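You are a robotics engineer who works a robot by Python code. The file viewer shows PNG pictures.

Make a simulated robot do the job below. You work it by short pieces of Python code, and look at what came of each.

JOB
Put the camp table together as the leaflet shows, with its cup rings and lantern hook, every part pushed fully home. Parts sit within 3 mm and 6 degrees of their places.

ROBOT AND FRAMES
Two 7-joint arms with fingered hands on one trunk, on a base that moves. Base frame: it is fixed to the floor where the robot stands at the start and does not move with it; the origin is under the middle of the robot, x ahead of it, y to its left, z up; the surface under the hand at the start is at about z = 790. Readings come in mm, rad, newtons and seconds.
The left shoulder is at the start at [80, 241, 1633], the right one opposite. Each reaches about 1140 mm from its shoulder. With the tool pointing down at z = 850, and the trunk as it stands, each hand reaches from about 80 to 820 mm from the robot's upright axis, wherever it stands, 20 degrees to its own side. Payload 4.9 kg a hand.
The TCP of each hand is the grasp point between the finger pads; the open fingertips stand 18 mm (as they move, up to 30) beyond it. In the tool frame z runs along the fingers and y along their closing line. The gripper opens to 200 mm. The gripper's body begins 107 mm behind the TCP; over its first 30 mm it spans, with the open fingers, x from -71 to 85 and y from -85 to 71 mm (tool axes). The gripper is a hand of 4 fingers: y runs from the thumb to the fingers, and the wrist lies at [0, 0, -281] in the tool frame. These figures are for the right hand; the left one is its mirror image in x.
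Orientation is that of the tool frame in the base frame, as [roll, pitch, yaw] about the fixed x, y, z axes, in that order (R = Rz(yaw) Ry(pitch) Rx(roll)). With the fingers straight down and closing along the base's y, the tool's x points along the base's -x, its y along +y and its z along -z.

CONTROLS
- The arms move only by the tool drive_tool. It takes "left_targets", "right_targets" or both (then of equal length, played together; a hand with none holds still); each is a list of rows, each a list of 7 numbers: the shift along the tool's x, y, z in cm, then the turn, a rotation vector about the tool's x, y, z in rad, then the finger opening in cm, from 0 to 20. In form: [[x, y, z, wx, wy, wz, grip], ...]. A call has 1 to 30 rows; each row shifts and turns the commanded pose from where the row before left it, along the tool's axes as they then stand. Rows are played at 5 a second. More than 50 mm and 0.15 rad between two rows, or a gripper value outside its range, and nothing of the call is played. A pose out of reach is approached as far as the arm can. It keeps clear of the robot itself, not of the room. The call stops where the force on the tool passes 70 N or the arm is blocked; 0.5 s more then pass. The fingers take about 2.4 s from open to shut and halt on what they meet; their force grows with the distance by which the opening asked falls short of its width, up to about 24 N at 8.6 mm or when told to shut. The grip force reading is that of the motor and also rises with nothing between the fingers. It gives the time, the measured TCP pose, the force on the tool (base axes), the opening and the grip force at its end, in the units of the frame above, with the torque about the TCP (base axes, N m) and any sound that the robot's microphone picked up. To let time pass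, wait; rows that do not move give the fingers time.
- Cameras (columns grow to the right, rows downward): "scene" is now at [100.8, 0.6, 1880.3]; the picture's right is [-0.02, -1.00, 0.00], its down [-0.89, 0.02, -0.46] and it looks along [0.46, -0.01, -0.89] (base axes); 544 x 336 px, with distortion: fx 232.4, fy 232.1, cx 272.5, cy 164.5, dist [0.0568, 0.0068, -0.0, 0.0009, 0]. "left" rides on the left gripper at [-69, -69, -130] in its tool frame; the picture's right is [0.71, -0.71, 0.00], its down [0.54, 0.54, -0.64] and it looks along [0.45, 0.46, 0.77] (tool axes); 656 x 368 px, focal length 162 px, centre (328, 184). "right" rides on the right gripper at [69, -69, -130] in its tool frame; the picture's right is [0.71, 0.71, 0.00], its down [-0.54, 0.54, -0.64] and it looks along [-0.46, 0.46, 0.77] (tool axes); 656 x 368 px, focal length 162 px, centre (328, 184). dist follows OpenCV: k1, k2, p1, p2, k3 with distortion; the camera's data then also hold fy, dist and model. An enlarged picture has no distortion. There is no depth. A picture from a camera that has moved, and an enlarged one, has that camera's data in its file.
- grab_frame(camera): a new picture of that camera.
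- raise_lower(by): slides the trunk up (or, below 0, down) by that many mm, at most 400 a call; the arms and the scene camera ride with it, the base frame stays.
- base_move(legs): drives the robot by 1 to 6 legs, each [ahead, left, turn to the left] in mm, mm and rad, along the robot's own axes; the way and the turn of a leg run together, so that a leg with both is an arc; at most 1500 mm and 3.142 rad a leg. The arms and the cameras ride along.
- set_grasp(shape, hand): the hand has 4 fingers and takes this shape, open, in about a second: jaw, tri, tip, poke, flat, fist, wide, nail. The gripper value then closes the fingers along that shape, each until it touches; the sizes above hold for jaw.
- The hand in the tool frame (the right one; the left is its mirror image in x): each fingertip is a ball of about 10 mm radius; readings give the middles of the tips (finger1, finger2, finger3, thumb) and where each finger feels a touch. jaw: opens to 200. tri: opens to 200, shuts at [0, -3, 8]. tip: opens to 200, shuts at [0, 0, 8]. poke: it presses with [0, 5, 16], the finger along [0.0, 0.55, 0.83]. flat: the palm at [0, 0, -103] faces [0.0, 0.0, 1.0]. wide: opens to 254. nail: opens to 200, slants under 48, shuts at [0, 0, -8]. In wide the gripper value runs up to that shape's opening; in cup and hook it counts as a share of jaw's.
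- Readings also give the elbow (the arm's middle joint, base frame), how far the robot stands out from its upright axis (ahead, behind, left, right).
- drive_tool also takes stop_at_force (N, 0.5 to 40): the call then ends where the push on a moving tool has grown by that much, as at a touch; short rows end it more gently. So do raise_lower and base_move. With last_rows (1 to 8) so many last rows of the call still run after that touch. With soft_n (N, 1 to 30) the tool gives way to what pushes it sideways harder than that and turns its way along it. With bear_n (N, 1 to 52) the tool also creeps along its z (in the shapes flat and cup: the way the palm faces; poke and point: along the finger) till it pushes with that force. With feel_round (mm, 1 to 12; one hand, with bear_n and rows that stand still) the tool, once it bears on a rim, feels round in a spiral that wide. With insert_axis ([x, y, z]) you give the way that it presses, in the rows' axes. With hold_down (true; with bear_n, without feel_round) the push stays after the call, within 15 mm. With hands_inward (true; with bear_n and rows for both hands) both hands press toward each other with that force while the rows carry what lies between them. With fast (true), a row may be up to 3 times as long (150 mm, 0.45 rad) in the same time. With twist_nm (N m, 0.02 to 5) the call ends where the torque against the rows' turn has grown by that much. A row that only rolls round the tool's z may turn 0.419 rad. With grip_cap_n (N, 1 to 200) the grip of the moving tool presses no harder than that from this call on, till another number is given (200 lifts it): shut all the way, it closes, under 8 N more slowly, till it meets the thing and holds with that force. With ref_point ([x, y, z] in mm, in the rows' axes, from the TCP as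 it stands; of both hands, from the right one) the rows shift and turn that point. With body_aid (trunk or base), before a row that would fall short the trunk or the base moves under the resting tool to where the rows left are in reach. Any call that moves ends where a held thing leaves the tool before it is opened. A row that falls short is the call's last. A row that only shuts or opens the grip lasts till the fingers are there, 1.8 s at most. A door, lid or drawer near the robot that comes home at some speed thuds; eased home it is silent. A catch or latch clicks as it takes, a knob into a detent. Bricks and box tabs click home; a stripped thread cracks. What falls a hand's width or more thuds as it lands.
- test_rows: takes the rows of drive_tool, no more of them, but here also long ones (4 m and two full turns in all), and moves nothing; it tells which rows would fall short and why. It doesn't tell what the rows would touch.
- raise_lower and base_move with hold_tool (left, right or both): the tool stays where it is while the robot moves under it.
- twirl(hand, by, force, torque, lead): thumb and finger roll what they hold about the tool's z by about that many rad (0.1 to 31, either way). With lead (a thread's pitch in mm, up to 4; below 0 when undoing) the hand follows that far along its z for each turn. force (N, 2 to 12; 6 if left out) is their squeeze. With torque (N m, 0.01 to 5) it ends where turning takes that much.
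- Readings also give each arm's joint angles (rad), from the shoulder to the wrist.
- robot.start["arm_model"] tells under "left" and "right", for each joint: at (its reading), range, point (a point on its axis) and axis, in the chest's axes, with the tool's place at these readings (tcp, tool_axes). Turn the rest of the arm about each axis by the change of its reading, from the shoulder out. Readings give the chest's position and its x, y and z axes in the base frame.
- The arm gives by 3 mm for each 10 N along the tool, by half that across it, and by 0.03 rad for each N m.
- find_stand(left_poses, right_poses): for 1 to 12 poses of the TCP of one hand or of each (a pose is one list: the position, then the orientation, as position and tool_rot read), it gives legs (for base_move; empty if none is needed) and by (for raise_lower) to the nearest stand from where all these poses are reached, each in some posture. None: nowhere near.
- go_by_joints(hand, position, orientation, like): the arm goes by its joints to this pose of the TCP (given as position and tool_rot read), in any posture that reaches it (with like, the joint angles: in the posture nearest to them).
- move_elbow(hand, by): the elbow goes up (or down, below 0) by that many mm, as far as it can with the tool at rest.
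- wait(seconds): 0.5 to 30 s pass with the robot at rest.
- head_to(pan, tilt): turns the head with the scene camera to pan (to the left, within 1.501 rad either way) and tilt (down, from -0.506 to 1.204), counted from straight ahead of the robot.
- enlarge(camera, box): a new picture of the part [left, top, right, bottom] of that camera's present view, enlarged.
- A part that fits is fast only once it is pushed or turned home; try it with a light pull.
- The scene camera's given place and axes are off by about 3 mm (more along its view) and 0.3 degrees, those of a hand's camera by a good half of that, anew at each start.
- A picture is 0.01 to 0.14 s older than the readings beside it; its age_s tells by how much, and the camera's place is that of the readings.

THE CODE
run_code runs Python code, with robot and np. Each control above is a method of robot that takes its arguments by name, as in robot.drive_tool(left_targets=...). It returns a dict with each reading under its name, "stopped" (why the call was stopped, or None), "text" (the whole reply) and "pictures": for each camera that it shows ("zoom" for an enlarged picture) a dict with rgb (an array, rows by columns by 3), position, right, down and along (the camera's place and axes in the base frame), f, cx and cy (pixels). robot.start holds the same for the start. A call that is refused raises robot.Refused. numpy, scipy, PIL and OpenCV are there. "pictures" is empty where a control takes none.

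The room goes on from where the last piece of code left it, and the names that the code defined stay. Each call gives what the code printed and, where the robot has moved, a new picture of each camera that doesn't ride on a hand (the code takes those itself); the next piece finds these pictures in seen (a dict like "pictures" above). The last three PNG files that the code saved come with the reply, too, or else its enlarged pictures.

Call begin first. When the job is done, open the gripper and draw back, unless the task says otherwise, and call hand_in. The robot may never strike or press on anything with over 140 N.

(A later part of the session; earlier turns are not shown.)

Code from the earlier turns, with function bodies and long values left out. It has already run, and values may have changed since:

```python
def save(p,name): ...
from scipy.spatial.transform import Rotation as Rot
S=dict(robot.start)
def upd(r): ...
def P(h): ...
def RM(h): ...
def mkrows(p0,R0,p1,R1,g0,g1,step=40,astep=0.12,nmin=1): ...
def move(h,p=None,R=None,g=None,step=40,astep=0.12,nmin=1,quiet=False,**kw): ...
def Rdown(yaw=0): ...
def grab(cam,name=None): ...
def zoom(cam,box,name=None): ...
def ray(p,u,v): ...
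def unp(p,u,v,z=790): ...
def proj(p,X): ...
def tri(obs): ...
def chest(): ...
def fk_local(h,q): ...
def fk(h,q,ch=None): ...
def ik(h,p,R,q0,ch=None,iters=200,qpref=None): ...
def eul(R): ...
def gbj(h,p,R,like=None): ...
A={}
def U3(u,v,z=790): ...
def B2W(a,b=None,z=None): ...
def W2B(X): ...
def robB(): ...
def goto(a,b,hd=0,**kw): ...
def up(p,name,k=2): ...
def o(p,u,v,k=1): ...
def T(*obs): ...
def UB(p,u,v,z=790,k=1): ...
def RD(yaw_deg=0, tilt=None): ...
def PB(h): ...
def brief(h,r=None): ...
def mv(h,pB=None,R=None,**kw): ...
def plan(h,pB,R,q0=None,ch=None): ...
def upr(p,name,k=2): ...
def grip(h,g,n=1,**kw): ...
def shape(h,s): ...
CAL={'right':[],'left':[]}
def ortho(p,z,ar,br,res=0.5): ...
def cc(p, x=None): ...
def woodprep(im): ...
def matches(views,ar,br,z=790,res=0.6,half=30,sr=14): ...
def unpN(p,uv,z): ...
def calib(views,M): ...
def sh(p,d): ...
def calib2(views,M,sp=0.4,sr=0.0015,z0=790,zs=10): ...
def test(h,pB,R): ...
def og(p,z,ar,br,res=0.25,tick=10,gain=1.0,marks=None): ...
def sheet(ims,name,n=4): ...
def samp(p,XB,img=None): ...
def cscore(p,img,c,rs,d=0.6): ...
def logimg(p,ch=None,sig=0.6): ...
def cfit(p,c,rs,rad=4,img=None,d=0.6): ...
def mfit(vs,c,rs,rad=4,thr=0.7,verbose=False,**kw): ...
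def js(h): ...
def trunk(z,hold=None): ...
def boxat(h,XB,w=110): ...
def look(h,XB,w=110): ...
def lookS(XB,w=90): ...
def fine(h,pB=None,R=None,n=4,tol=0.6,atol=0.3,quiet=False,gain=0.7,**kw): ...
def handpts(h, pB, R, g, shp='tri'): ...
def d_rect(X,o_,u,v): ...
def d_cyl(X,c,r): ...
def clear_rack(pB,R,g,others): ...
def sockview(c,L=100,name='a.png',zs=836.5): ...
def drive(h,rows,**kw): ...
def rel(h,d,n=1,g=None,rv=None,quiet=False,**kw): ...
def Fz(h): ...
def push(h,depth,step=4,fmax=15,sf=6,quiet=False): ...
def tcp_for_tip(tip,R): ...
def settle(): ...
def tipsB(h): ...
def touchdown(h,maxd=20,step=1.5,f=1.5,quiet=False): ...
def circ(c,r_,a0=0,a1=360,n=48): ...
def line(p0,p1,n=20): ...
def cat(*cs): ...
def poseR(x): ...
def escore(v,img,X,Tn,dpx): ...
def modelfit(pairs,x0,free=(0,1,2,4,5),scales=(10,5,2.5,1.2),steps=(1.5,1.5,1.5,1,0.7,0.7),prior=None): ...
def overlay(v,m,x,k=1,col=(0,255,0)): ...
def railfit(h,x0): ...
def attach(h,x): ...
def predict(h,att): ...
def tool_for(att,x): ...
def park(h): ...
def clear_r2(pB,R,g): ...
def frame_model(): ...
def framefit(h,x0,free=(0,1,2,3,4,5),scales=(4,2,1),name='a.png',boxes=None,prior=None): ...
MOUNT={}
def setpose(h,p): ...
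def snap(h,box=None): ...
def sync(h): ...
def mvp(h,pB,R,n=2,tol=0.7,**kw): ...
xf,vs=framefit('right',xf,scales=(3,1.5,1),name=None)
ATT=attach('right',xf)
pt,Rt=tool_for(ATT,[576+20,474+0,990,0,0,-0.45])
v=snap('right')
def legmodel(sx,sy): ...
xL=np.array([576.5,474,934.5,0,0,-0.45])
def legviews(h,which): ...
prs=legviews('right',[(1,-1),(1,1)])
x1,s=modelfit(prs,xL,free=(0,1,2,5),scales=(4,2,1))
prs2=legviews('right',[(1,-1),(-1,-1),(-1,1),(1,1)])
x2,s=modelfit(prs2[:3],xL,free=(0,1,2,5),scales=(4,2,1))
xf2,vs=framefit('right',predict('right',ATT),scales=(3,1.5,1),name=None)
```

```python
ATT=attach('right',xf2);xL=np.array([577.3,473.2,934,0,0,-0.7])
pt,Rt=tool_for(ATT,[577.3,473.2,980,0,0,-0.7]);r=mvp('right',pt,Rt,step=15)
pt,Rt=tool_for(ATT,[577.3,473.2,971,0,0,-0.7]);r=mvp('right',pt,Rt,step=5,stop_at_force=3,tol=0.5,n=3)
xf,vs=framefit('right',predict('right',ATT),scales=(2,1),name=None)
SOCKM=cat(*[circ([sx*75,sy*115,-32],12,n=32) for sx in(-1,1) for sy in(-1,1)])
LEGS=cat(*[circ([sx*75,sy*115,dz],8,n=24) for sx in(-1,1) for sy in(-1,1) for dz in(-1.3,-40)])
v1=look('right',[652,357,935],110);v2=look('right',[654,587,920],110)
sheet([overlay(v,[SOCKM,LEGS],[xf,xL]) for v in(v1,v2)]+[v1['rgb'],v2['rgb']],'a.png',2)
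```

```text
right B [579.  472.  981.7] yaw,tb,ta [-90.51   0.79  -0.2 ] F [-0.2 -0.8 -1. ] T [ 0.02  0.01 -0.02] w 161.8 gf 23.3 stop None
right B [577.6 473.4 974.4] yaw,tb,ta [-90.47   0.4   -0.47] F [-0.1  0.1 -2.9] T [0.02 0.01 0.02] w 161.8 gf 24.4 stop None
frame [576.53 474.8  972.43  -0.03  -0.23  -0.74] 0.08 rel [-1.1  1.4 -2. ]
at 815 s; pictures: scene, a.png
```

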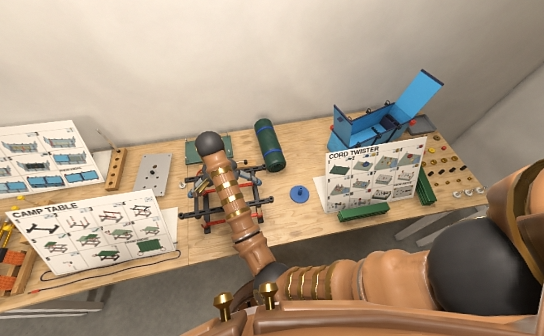

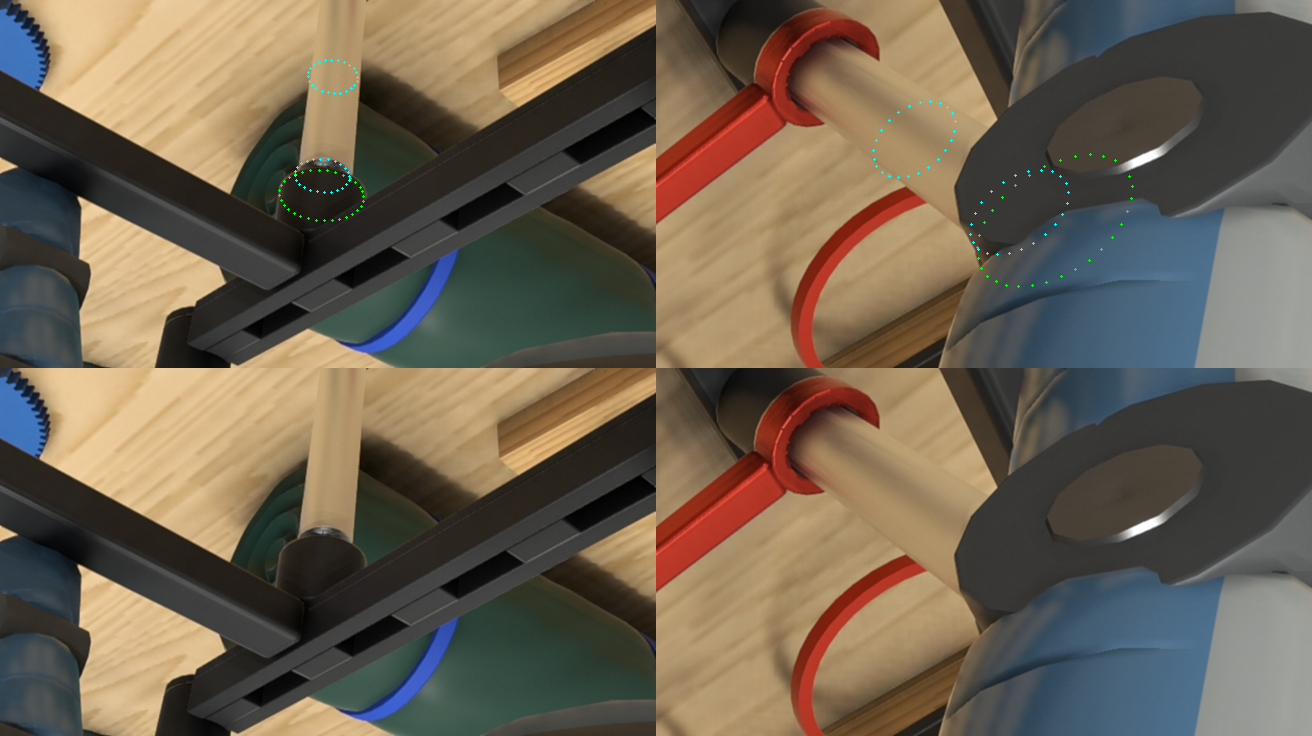

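```python
print(W2B(v1['right']).round(2),UB(v1,327,176,932.7),UB(v1,322.5,176,932.7))
def shaft(v,c,r_=8,z0=-45,z1=-12):
    d=np.array(c[:2])-W2B(v['position'])[:2];d/=np.linalg.norm(d);n=np.array([-d[1],d[0]])
    return n
mods=[]
for v,(sx,sy) in((v1,(1,-1)),(v2,(1,1))):
    c=xL[:3]+poseR(xL)@[sx*75,sy*115,0];n=shaft(v,c)
    mods.append((v,cat(*[line([sx*75+s_*8*n[0],sy*115+s_*8*n[1],-60],[sx*75+s_*8*n[0],sy*115+s_*8*n[1],-20],20) for s_ in(-1,1)])))
x3,s=modelfit(mods,xL,free=(0,1),scales=(3,1.5,1));print(x3.round(2),s)
sheet([overlay(v,m,x3) for v,m in mods],'a.png',2)
```

```text
[ 0.71  0.7  -0.01] [651.8 358.3 932.7] [650.8 357.3 932.7]
[577.47 473.95 934.     0.     0.    -0.7 ] 0.3652827501296997
at 815 s; pictures: a.png
```

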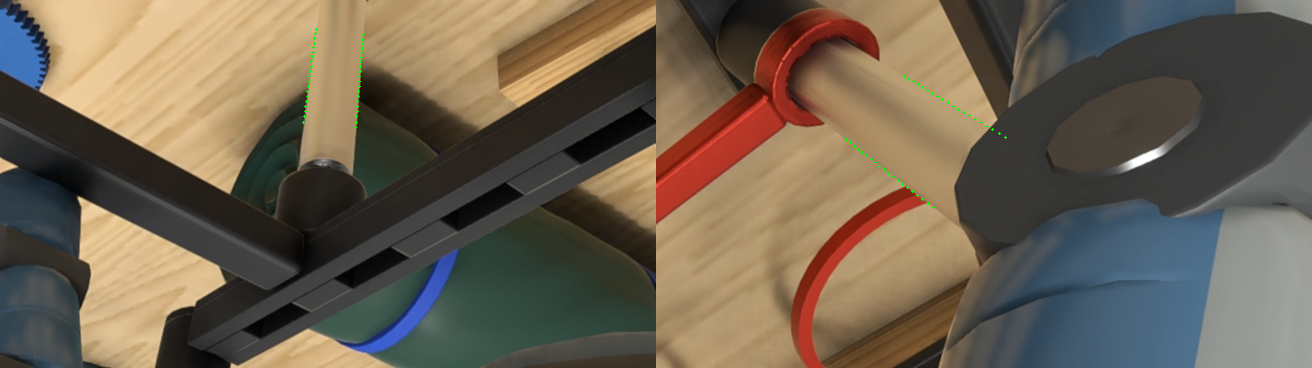

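```python
r=rel('right',[1.4,-0.4,-2],1)
def pushc(h,depth,step=2,fmax=3,sf=3):
    d=0;heard=[]
    while d<depth-1e-6:
        s=min(step,depth-d);d+=s
        r=rel(h,[0,0,-s],2,stop_at_force=sf,quiet=True);setpose(h,grab(h))
        if r.get('heard'): heard.append(r['heard'])
        print('  z',PB(h).round(1),'F',W2B(S[h+'_ft_force']).round(1),'T',W2B(S[h+'_torque']).round(2),'STOP' if r['stopped'] else '')
        if Fz(h)>fmax or r['short'] or r['stopped']: break
    return heard
pushc('right',14,2,2.5,4)
v1=look('right',[652,357,935],110);up(v1,'a.png',2)
```

```text
right B [578.2 471.9 971.7] yaw,tb,ta [-90.45   0.32  -0.4 ] F [-0.8  0.5 -1.7] T [-0.01 -0.01  0.01] w 161.8 gf 24.0 stop None
  z [580.2 472.1 968.3] F [ 0.1  0.3 -2. ] T [ 0.01 -0.02  0.01] 
  z [578.3 471.1 966.7] F [ 0.1  0.1 -1.3] T [-0.   -0.03 -0.01] 
  z [578.7 471.5 966. ] F [-0.1 -0.4 -0.5] T [ 0.07 -0.03 -0.05] 
  z [580.1 472.  963. ] F [-0.2 -0.4 -1.6] T [-0.04 -0.   -0.02] 
  z [578.3 471.5 960.5] F [ 0.   0.  -0.6] T [ 0.02 -0.02 -0.02] 
  z [579.1 471.3 960.2] F [-2.7 -1.2  0.4] T [-0.    0.07 -0.01] 
  z [579.  470.9 958.1] F [-2.3 -1.2 -0.5] T [-0.01  0.06 -0.02]
at 821 s; pictures: scene, a.png
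```

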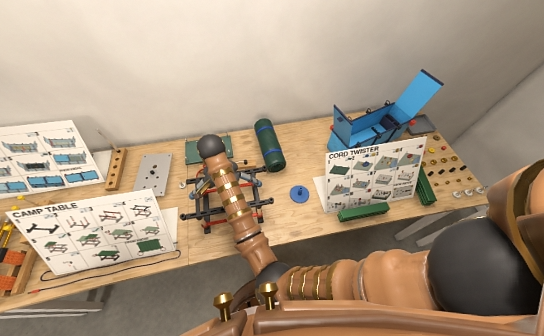

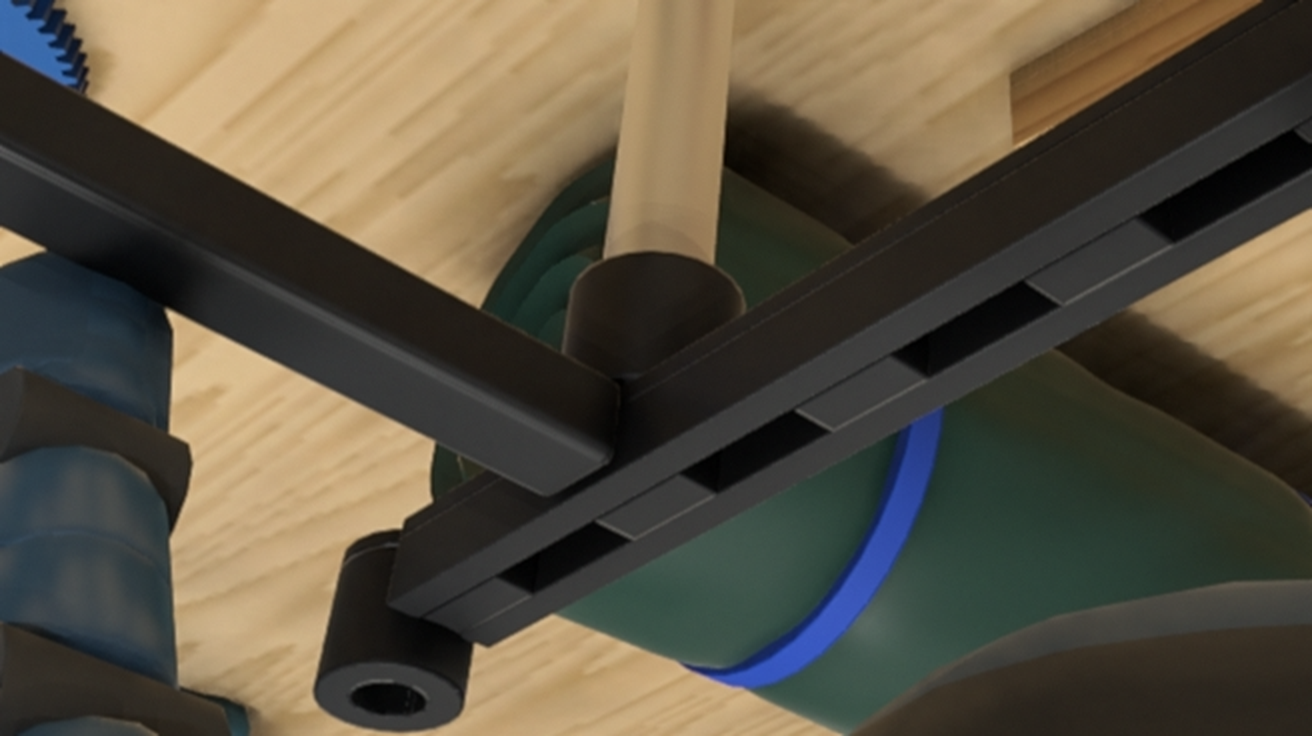

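```python
r=rel('right',[-0.6,-0.3,0],1,quiet=True)
hd=pushc('right',24,2,28,25);print(hd)
xf,vs=framefit('right',predict('right',ATT),scales=(4,2,1),name=None)
```

```text
z [579.4 470.8 956. ] F [-0.2  0.1 -0.6] T [ 0.   -0.01  0.01] 
  z [577.6 471.7 953.6] F [-0.5 -0.8 -2.1] T [ 0.04 -0.02  0.01] 
  z [577.5 471.2 951.2] F [ 0.3 -0.9 -1.4] T [ 0.   -0.01 -0.01] 
  z [579.6 470.5 948.3] F [ 0.2  0.6 -0.8] T [-0.02 -0.02 -0.01] 
  z [578.9 470.7 946.8] F [ 0.8 -0.1  1.1] T [-0.06 -0.07 -0.01] 
  >> heard: snap
  z [579.1 471.2 946.7] F [-1.3 -0.6  4.7] T [-0.03 -0.1   0.01] 
  z [578.8 471.9 946.8] F [0.8 0.8 6.3] T [-0.09 -0.34 -0.01] 
  z [578.9 472.  946.5] F [ 0.5 -0.4 11.7] T [-0.06 -0.08  0.04] 
  z [577.7 471.6 947. ] F [-1.6 -1.1 17.2] T [-0.11 -0.05  0.  ] 
  z [577.7 471.6 946.8] F [ 0.5 -1.6 20.2] T [-0.07 -0.03  0.01] 
  z [577.4 471.7 946.5] F [ 0.8 -1.4 22.5] T [-0.1  0.   0. ] 
  z [578.9 470.5 945.7] F [ 1.2 -1.6 25.9] T [-0.04  0.06  0.04] 
['snap']
frame [577.53 471.5  946.     0.07  -0.17  -0.81] 0.076 rel [-1.3  1.   0.3]
at 829 s; pictures: scene, 1130_zoom.png, 1131_zoom.png, 1132_zoom.png
```

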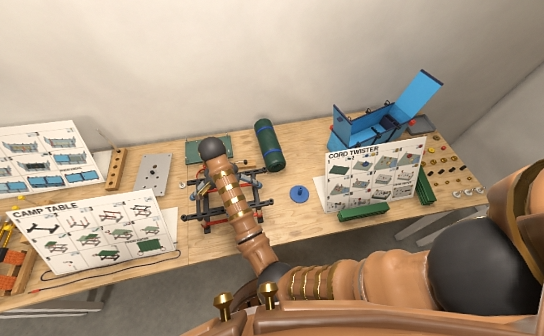

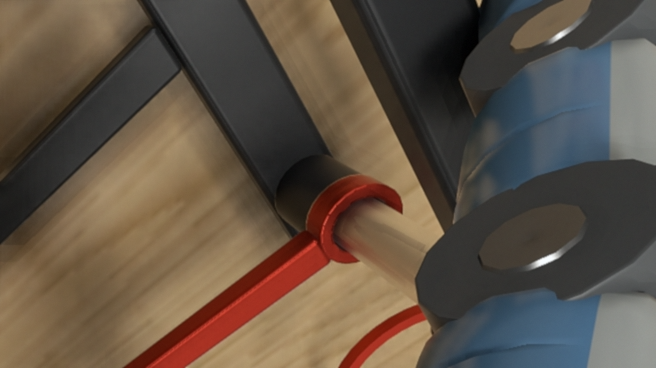

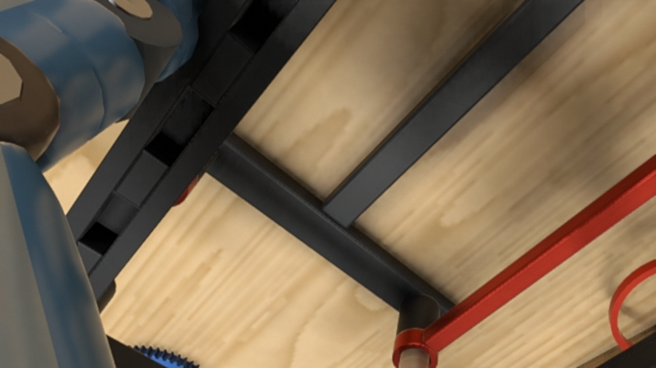

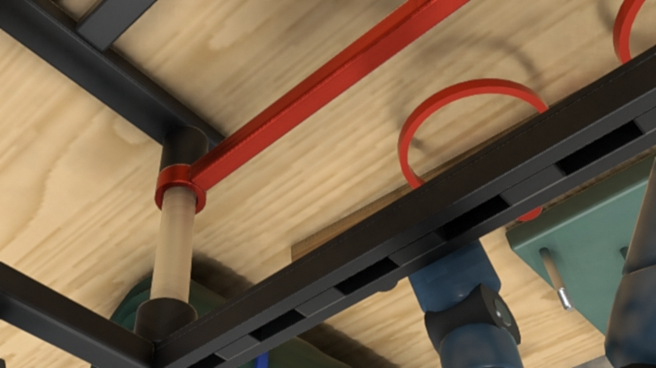

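```python
XF=xf.copy()
r=rel('right',[0,0,8],2)
grip('right',19,2);brief('right');print(S['right_fingertips'])
r=rel('right',[0,0,50],3)
trunk(1760)
shape('right','tri');grip('right',8,2)
r=mv('right',[520,300,1170],RD(-45));js('right')
r=goto(-120,50)
r=upd(robot.head_to(pan=0,tilt=1.15))
r=mv('right',[400,-230,1150],RD(-45));js('right')
s=lookS([430,-60,820],100);up(s,'a.png',2);A['st1']=s
```

```text
right B [578.5 472.2 946.1] yaw,tb,ta [-90.5    0.49  -0.28] F [ 1.  -1.5 11.4] T [ 0.   -0.08 -0.02] w 160.2 gf 23.4 stop None
right B [577.  471.7 946.8] yaw,tb,ta [-90.5    0.49  -0.28] F [0.1 0.7 0.2] T [-0.03  0.01  0.03] w 191.1 gf 0.1 stop None
[[143.5, 0.0, -9.5], [0.2, 104.6, 7.7], [-146.1, 0.4, -13.0], [-0.5, -104.8, 8.8]]
right B [579.  472.6 989.8] yaw,tb,ta [-90.45   0.55  -0.51] F [0.7 0.4 0.2] T [-0.   -0.02  0.01] w 191.1 gf 0.0 stop None
chest [155.0, 369.9, 1759.7] None
right B [ 521.4  299.4 1169.7] yaw,tb,ta [-44.95   0.11  -0.02] F [-0.5 -0.8 -0.3] T [0.01 0.02 0.01] w 78.7 gf 0.1 stop None
right [-1.84, 0.344, 1.735, 2.028, -0.365, -1.946, -0.84] elbow [ 119.  302. 1335.]
base [-117.442   50.84    -0.013] None
right B [ 400.3 -228.9 1148.8] yaw,tb,ta [-44.9    0.31   0.18] F [-0.4  0.4 -0.4] T [-0.05 -0.05  0.  ] w 78.6 gf 0.1 stop None
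right [-1.293, 0.464, 1.733, 1.951, -0.475, -1.843, -1.391] elbow [  54.  -16. 1355.]
at 850 s; pictures: scene, a.png
```

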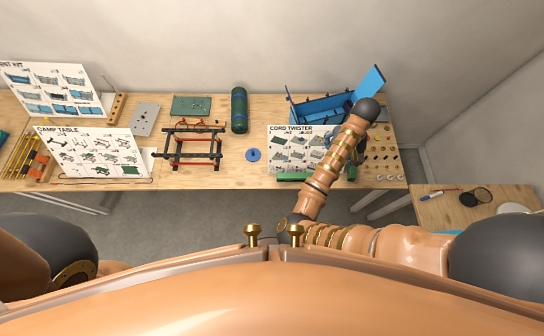

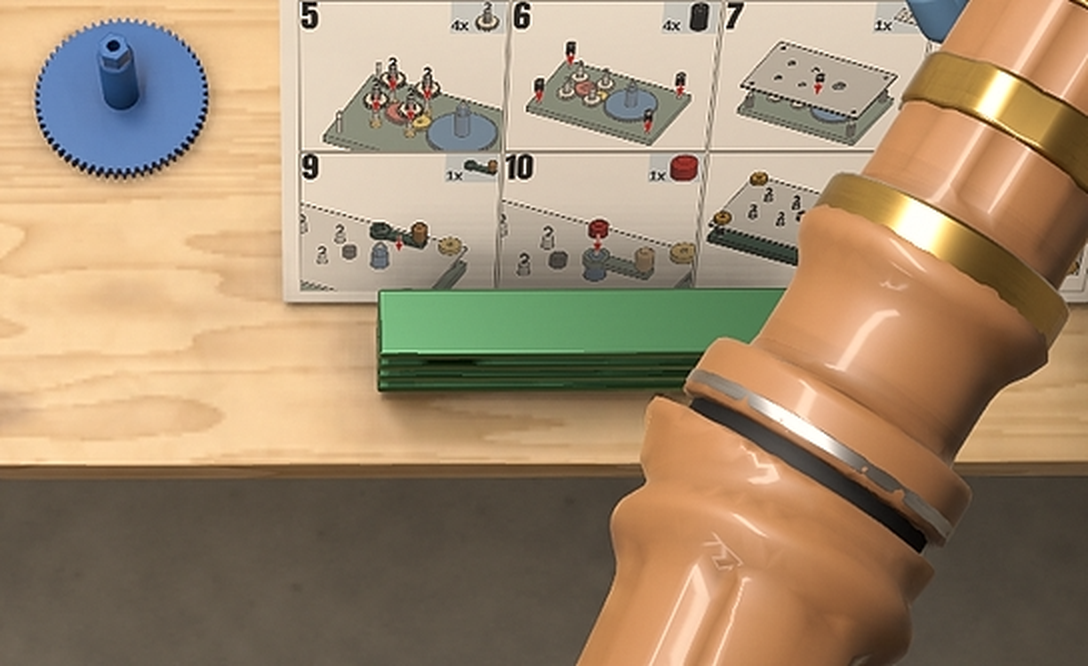

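```python
def natural(h,pB,R):
    q0=[0.2,0.3,0,1.6,0,-1.8,S[h+'_joint angles'][6]]
    q=plan(h,pB,R,q0)
    try: return gbj(h,B2W(pB),R,q)
    except robot.Refused as e: print(e)
natural('right',[420,-200,1160],RD(-45))
r=mv('right',[390,-80,1000],RD(-45));js('right')
r=mvp('right',[370,-80,940],RD(-45),n=1)
SV=[look('right',[420,-80,830],300)];upr(SV[0],'a.png',2)
r=mvp('right',[300,-80,860],RD(-45,(0,-35)),n=1);js('right')
SV.append(look('right',[410,-80,815],300));upr(SV[1],'b.png',2)
```

```text
q [ 0.08  0.06 -0.07  1.92  0.   -1.98 -0.81] err 0.0 0.0 elbow [  24. -192. 1316.] wrist [ 420. -200. 1441.]
right B [ 420.3 -200.5 1160.8] yaw,tb,ta [-44.9   -0.18  -0.23] F [-0.2  0.1  0.7] T [0.02 0.04 0.03] w 78.6 gf 0.0 stop None
[-0.012, 0.049, 0.03, 1.934, -0.005, -1.979, -0.817] [-34.4, -187.8, 1312.5]
right B [389.4 -81.5 998.6] yaw,tb,ta [-45.07   0.02   0.06] F [ 0.2  0.2 -1.1] T [ 0.04  0.01 -0.02] w 78.6 gf 0.1 stop None
right [-0.143, -0.031, -0.105, 1.63, -0.002, -1.599, -0.55] elbow [ -12. -183. 1313.]
right B [368.5 -77.  939.8] yaw,tb,ta [-44.85  -0.03   0.12] F [ 0.2 -0.4 -0.3] T [ 0.01 -0.01 -0.02] w 78.7 gf 0.0 stop None
right B [299.4 -80.5 859.8] yaw,tb,ta [-45.37 -34.51  -0.13] F [-0.5  0.8  0.2] T [0.   0.   0.02] w 78.6 gf 0.1 stop None
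right [-0.014, -0.412, -0.243, 1.445, -0.454, -0.487, -0.241] elbow [-181. -176. 1332.]
at 862 s; pictures: scene, a.png, b.png
```

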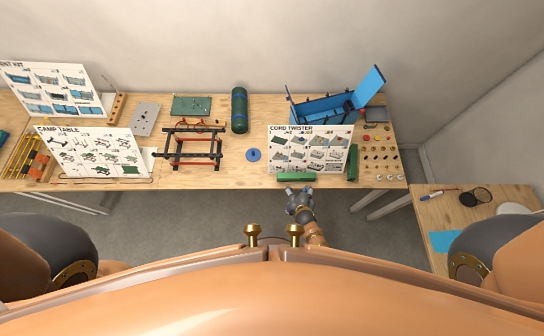

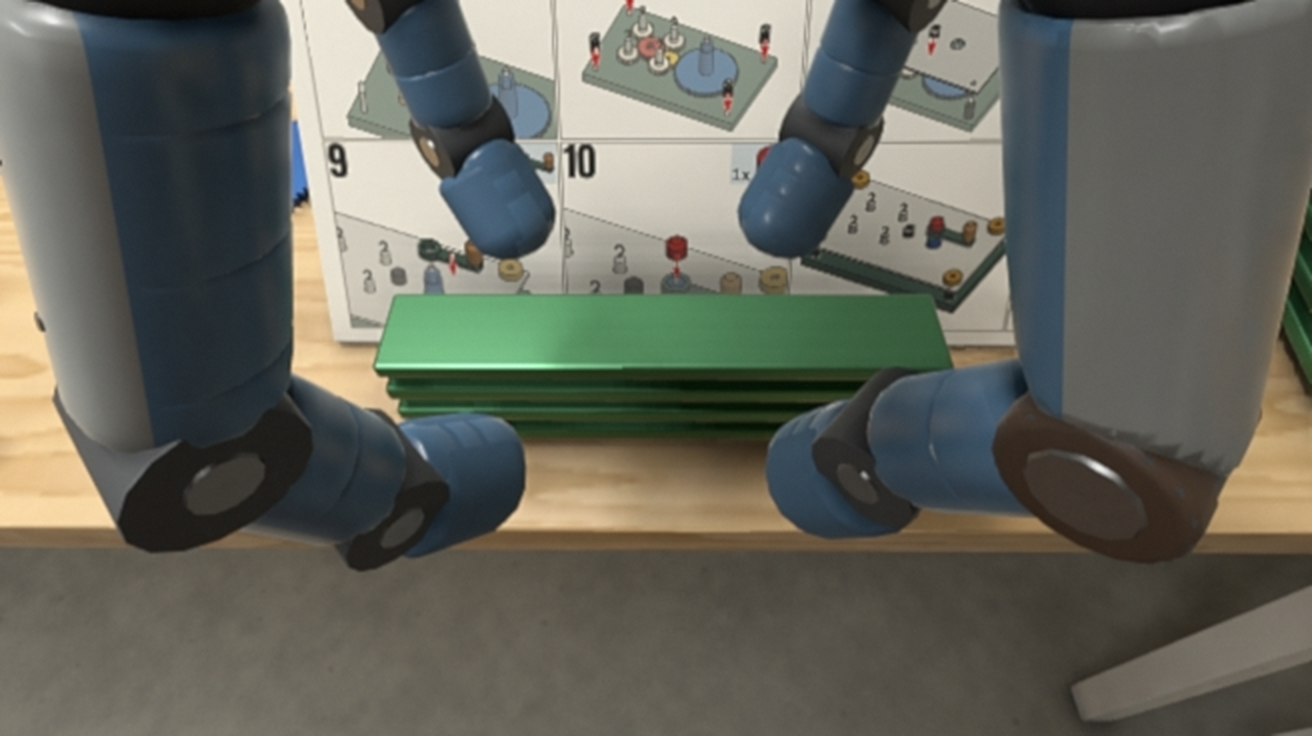

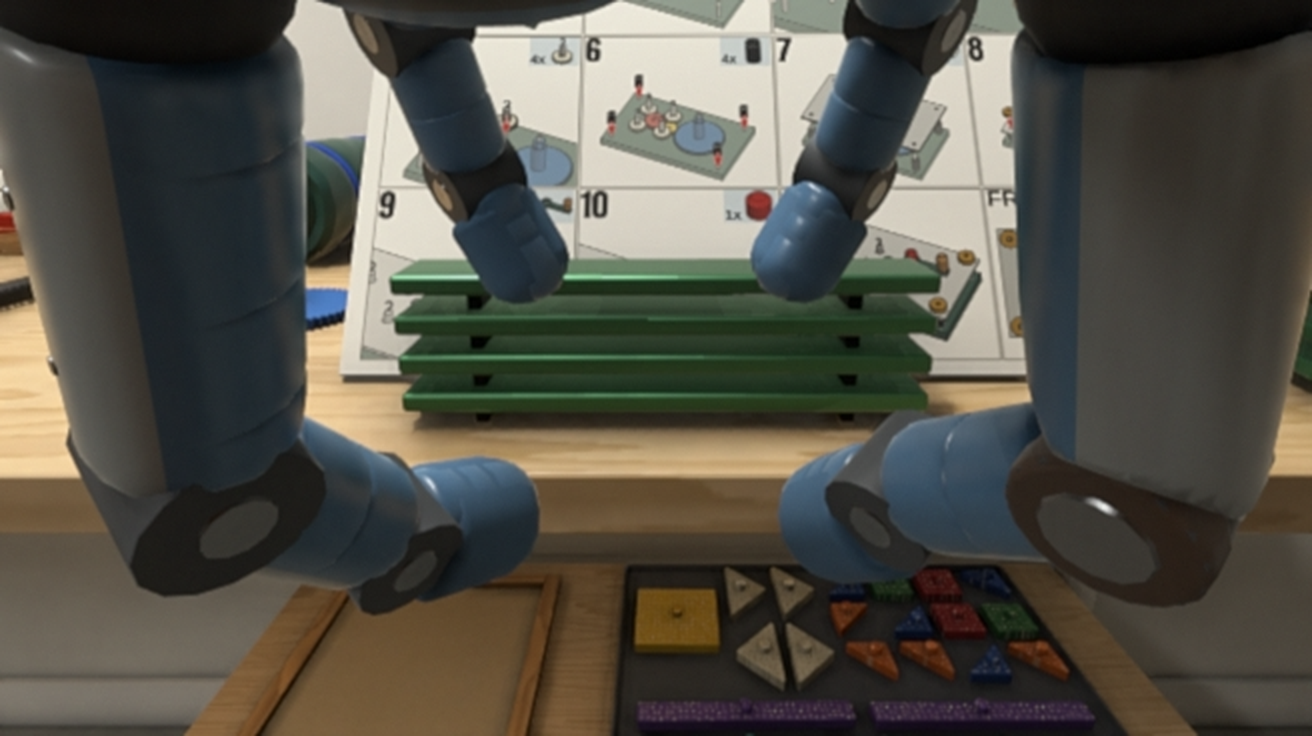

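```python
def of(p,u,v,k=2): return o(p,p['rgb'].shape[1]*k-1-u,p['rgb'].shape[0]*k-1-v,k)
for n,p0,p1 in(('FL top',(375,364),(391,277)),('BL top',(394,295),(421,261)),('BR top',(931,294),(908,258)),('FR top',(951,366),(939,275))): print(n,T(of(SV[0],*p0),of(SV[1],*p1)))
r=mvp('right',[300,-30,800],RD(-45,(0,-48)),n=1,stop_at_force=4);js('right')
v=look('right',[415,-5,830],110);upr(v,'a.png',2);SV.append(v)
r=mvp('right',[340,130,900],RD(-120,(0,0)),n=1);js('right')
v=look('right',[420,10,830],110);upr(v,'b.png',2);SV.append(v)
```

```text
FL top (array([407. ,  21.2, 851.9]), [0.13, 0.13])
BL top (array([438.6,  20.9, 851.8]), [0.96, 0.96])
BR top (array([ 438.9, -186.1,  852.5]), [0.32, 0.32])
FR top (array([ 406.4, -185.9,  852.3]), [0.48, 0.48])
right B [298.5 -28.8 800.3] yaw,tb,ta [-45.44 -48.24  -0.38] F [-0.1 -0.1 -0.2] T [ 0.02  0.02 -0.01] w 78.6 gf 0.0 stop None
right [-1.082, -0.209, 0.103, 0.979, -1.293, -0.677, 1.223] elbow [ -64. -238. 1313.]
right B [342.1 131.  900. ] yaw,tb,ta [-119.67    0.33    0.13] F [-0.3 -1.  -0.8] T [-0.    0.01  0.01] w 78.6 gf 0.0 stop None
right [-0.824, 0.147, 0.148, 1.178, -0.017, -1.323, 1.189] elbow [  38. -115. 1324.]
at 874 s; pictures: scene, a.png, b.png
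```

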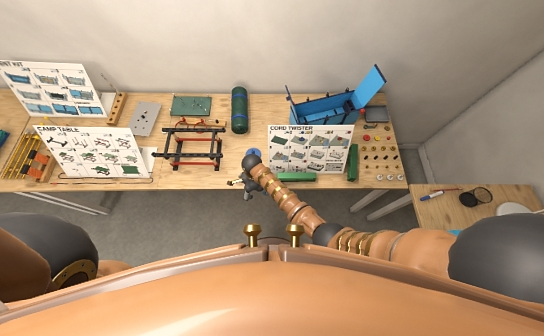

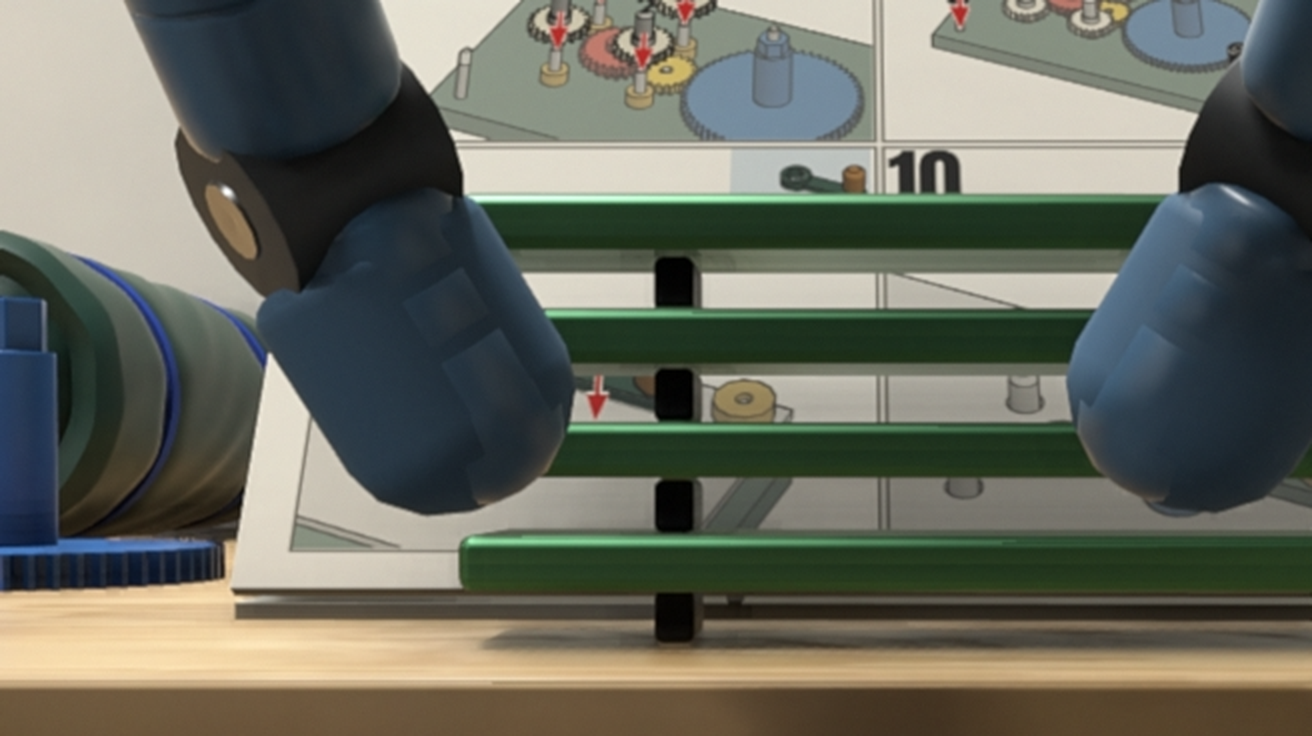

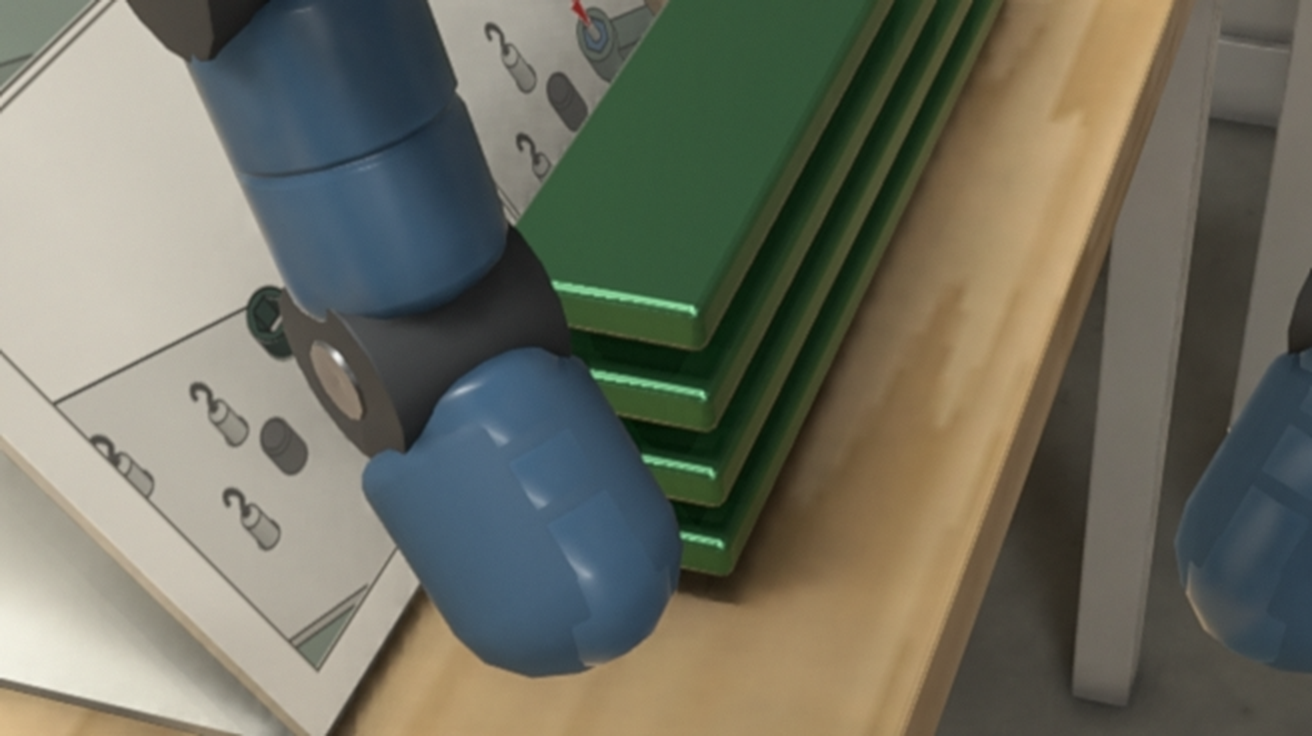

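```python
r=mv('right',[415,230,930],RD(-90))
shape('right','nail')
for g in(6,4.8,4.4,3.8,3.2):
    grip('right',g,2);print(g,S['right_gripper_width'],S['right_fingertips'])
grip('right',4.4,2)
r=mvp('right',[415,230,830],RD(-90),n=1,stop_at_force=2.5);js('right')
r=touchdown('right',50,2,quiet=True);sync('right');brief('right');print(r.get('right_touch'),S['right_fingertips'])
r=rel('right',[0,0,0],5,bear_n=3);print(r.get('right_touch'),S['right_fingertips']);sync('right');brief('right')
v=look('right',PB('right'),160);up(v,'a.png',2)
r=rel('right',[0,0,40],2)
```

```text
right B [413.4 227.9 931.5] yaw,tb,ta [-90.05  -0.21  -0.4 ] F [-0.1  0.2  0.6] T [-0.   -0.02  0.  ] w 78.6 gf 0.0 stop None
6 57.8 [[143.3, 0.2, -9.9], [0.3, 37.0, -0.9], [-143.9, -0.1, -11.6], [0.3, -37.7, 1.6]]
4.8 48.0 [[146.9, 0.5, -12.7], [-0.4, 33.3, -7.7], [-145.7, 0.3, -12.8], [1.0, -34.1, -8.0]]
4.4 43.7 [[142.4, 0.7, -10.9], [0.3, 29.6, -9.0], [-144.7, -0.5, -12.1], [0.0, -32.2, -8.2]]
3.8 38.4 [[142.7, -0.5, -9.1], [0.0, 28.2, -8.3], [-144.3, -0.6, -12.4], [0.0, -28.0, -7.8]]
3.2 32.0 [[146.3, 0.6, -13.2], [0.0, 25.8, -8.5], [-142.5, -0.1, -10.4], [0.2, -26.3, -7.9]]
  !! right hand out of reach, approached as far as the arm can: row 2 (row 2: the arm is stretched; short by 9.0 mm and 0.0 rad)
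right B [414.6 231.5 871.1] yaw,tb,ta [-89.99  -0.08   0.06] F [-0.7 -0.5 -0.3] T [0.02 0.01 0.01] w 42.9 gf 0.1 stop None
right [-0.761, 0.733, 0.082, 0.126, -0.072, -0.853, 0.737] elbow [ 202.   35. 1452.]
  !! right hand out of reach, approached as far as the arm can: row 1 (row 1: the arm is stretched; short by 4.0 mm and 0.0 rad)
right B [415.5 229.9 868.4] yaw,tb,ta [-90.07  -0.03   0.11] F [-0.3  0.9 -0.8] T [-0.03  0.03 -0.02] w 42.9 gf 0.0 stop None
None [[146.2, -0.2, -13.4], [0.0, 31.9, -8.0], [-146.8, 0.2, -12.9], [0.2, -31.5, -7.7]]
  !! right hand out of reach, approached as far as the arm can: row 2 (row 2: the arm is stretched; short by 0.0 mm and 0.0 rad)
right B [413.8 229.1 868.5] yaw,tb,ta [-89.93  -0.09   0.06] F [-0.5 -0.7  0.9] T [0.01 0.03 0.  ] w 42.9 gf 0.1 stop None
None [[146.2, -0.2, -13.4], [0.0, 31.9, -8.0], [-146.8, 0.2, -12.9], [0.2, -31.5, -7.7]]
right B [414.5 227.9 868.6] yaw,tb,ta [-89.97  -0.07   0.05] F [-0.3 -0.2  0.3] T [ 0.03 -0.03  0.04] w 42.9 gf 0.1 stop None
right B [412.9 227.8 908.1] yaw,tb,ta [-89.93  -0.21   0.06] F [ 0.4  0.1 -0.2] T [-0.02  0.01  0.02] w 42.9 gf 0.0 stop None
at 894 s; pictures: scene, a.png
```

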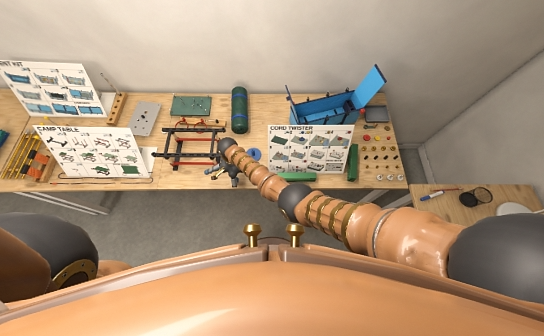

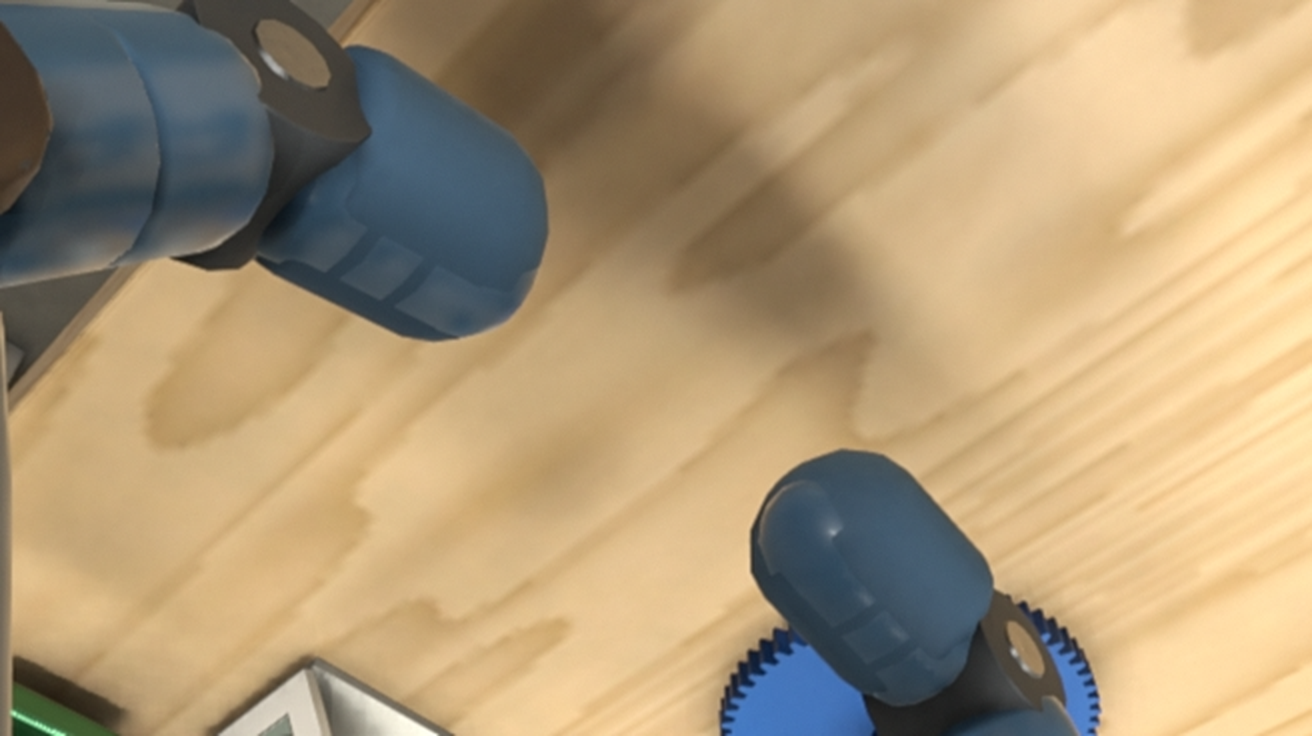

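```python
r=mv('right',[380,60,1130],RD(-90));js('right')
r=goto(-70,330);sync('right');brief('right')
r=mv('right',[420,230,1130],RD(-90));js('right')
r=upd(robot.raise_lower(by=-200));brief('right')
r=mvp('right',[415,230,830],RD(-90),n=1,stop_at_force=2.5);js('right')
r=touchdown('right',50,2,quiet=True);sync('right');brief('right');print(r.get('right_touch'),S['right_fingertips'])
r=rel('right',[0,0,0],5,bear_n=3);print(r.get('right_touch'),S['right_fingertips']);sync('right');brief('right')
v=look('right',PB('right'),160);up(v,'a.png',2)
r=rel('right',[0,0,40],2)
```

```text
right B [ 378.7   57.8 1131. ] yaw,tb,ta [-90.1   -0.21   0.11] F [ 0.8 -0.2 -0.3] T [ 0.    0.   -0.01] w 42.9 gf 0.0 stop None
right [-0.681, 0.087, 0.15, 1.819, -0.012, -1.899, 0.517] elbow [  24. -146. 1316.]
base [-69.355 329.632  -0.011] None
right B [ 424.8  335.3 1130.6] yaw,tb,ta [-90.01  -0.09   0.11] F [-0.7 -0.3  0.2] T [ 0.02 -0.01 -0.01] w 42.9 gf 0.2 stop None
right B [ 419.7  228.  1129.9] yaw,tb,ta [-89.93  -0.15   0.17] F [-0.3 -0.4 -0.2] T [0.   0.02 0.01] w 42.9 gf 0.0 stop None
right [-0.565, -0.023, 0.23, 1.939, 0.009, -1.911, 0.328] elbow [  38.   93. 1313.]
right B [419.  227.5 930.4] yaw,tb,ta [-89.93  -0.15   0.17] F [-0.1 -0.  -0.4] T [ 0.01 -0.02 -0.01] w 42.9 gf 0.0 stop None
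right B [415.3 234.  829.4] yaw,tb,ta [-90.03   0.12  -0.09] F [-0.2  0.1  0.3] T [-0.01 -0.01  0.01] w 42.9 gf 0.2 stop None
right [-0.559, -0.054, 0.195, 1.726, 0.01, -1.674, 0.354] elbow [  23.   86. 1113.]
right B [413.6 231.  791.7] yaw,tb,ta [-89.99   0.08  -0.25] F [ 0.7 -0.4  1.3] T [ 0.01 -0.03  0.03] w 43.3 gf 0.0 stop None
[None, [0.3, 29.3, 1.9], None, None] [[146.2, -0.2, -13.4], [0.8, 29.8, -7.6], [-146.8, 0.2, -12.9], [0.2, -31.5, -7.7]]
right B [413.8 230.7 790.5] yaw,tb,ta [-90.05   0.09  -0.06] F [0.6 0.1 3.7] T [ 0.02 -0.02  0.02] w 43.6 gf 0.0 stop None
[None, [1.3, 27.5, 0.8], None, [-0.4, -32.1, 0.7]] [[146.2, -0.2, -13.4], [0.8, 29.8, -7.6], [-146.8, 0.2, -12.9], [0.2, -31.5, -7.7]]
right B [413.7 230.9 791.4] yaw,tb,ta [-90.05   0.03  -0.24] F [-0.4 -0.7  4.5] T [ 0.   -0.01 -0.03] w 43.6 gf 0.0 stop None
right B [412.7 231.5 830.2] yaw,tb,ta [-90.05   0.09  -0.06] F [ 0.5 -0.7 -0.3] T [0.   0.   0.03] w 47.0 gf 0.1 stop None
at 925 s; pictures: scene, a.png
```

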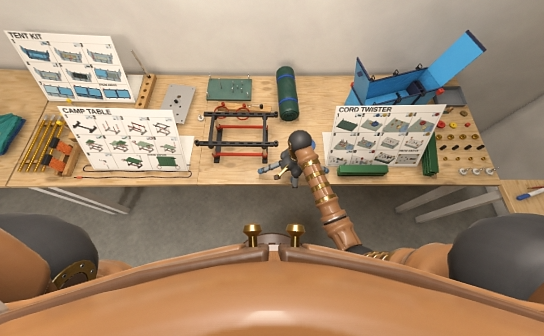

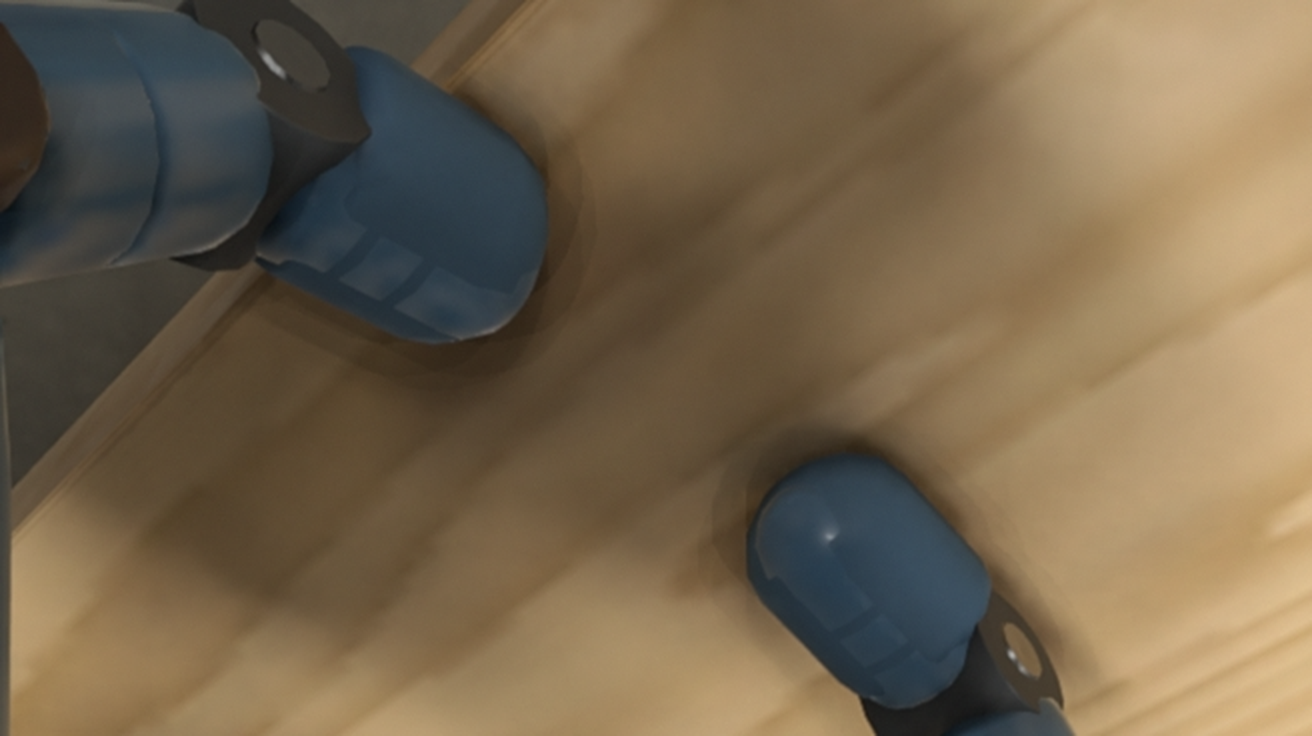

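```python
print('leaf BL',T(of(SV[0],335,342),of(SV[1],342,376)),'leaf 10',T(of(SV[0],580,161),of(SV[1],595,205)),'9',T(of(SV[0],338,161),of(SV[1],387,205)))
def slat_model(w=16,l=103.5):
    # long axis x, origin top centre
    return cat(line([-l,w,0],[l,w,0],60),line([-l,-w,0],[l,-w,0],60),line([l,-w,0],[l,w,0],24),line([-l,-w,0],[-l,w,0],24))
grip('right',4.6,2)
r=mv('right',[400,100,920],RD(-90))
r=mvp('right',[400,-82,900],RD(-90),n=1);js('right')
v=snap('right');v=cc(v);up(v,'a.png',2)
v1=look('right',[423,0,853],130);v2=look('right',[423,-170,853],110)
sheet([og(v1,853,(395,450),(-30,40),0.11,tick=5),og(v2,853,(395,450),(-205,-135),0.11,tick=5)],'b.png',2)
```

```text
leaf BL (array([455.7,  68.8, 793.7]), [1.01, 1.01]) leaf 10 (array([498.4, -48.3, 867.8]), [0.48, 0.48]) 9 (array([498. ,  55. , 868.1]), [0.38, 0.38])
right B [400.7 100.6 920.2] yaw,tb,ta [-89.99  -0.03   0.17] F [-0.1 -0.3  0. ] T [ 0.   -0.01  0.01] w 47.0 gf 0.0 stop None
right B [398.8 -84.6 900. ] yaw,tb,ta [-89.84  -0.16  -0.13] F [ 0.3  0.3 -1.2] T [-0.04  0.03 -0.02] w 47.0 gf 0.0 stop None
right [-0.209, -0.066, 0.585, 1.895, 0.037, -1.834, -0.375] elbow [  13.   65. 1110.]
at 930 s; pictures: scene, a.png, b.png
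```

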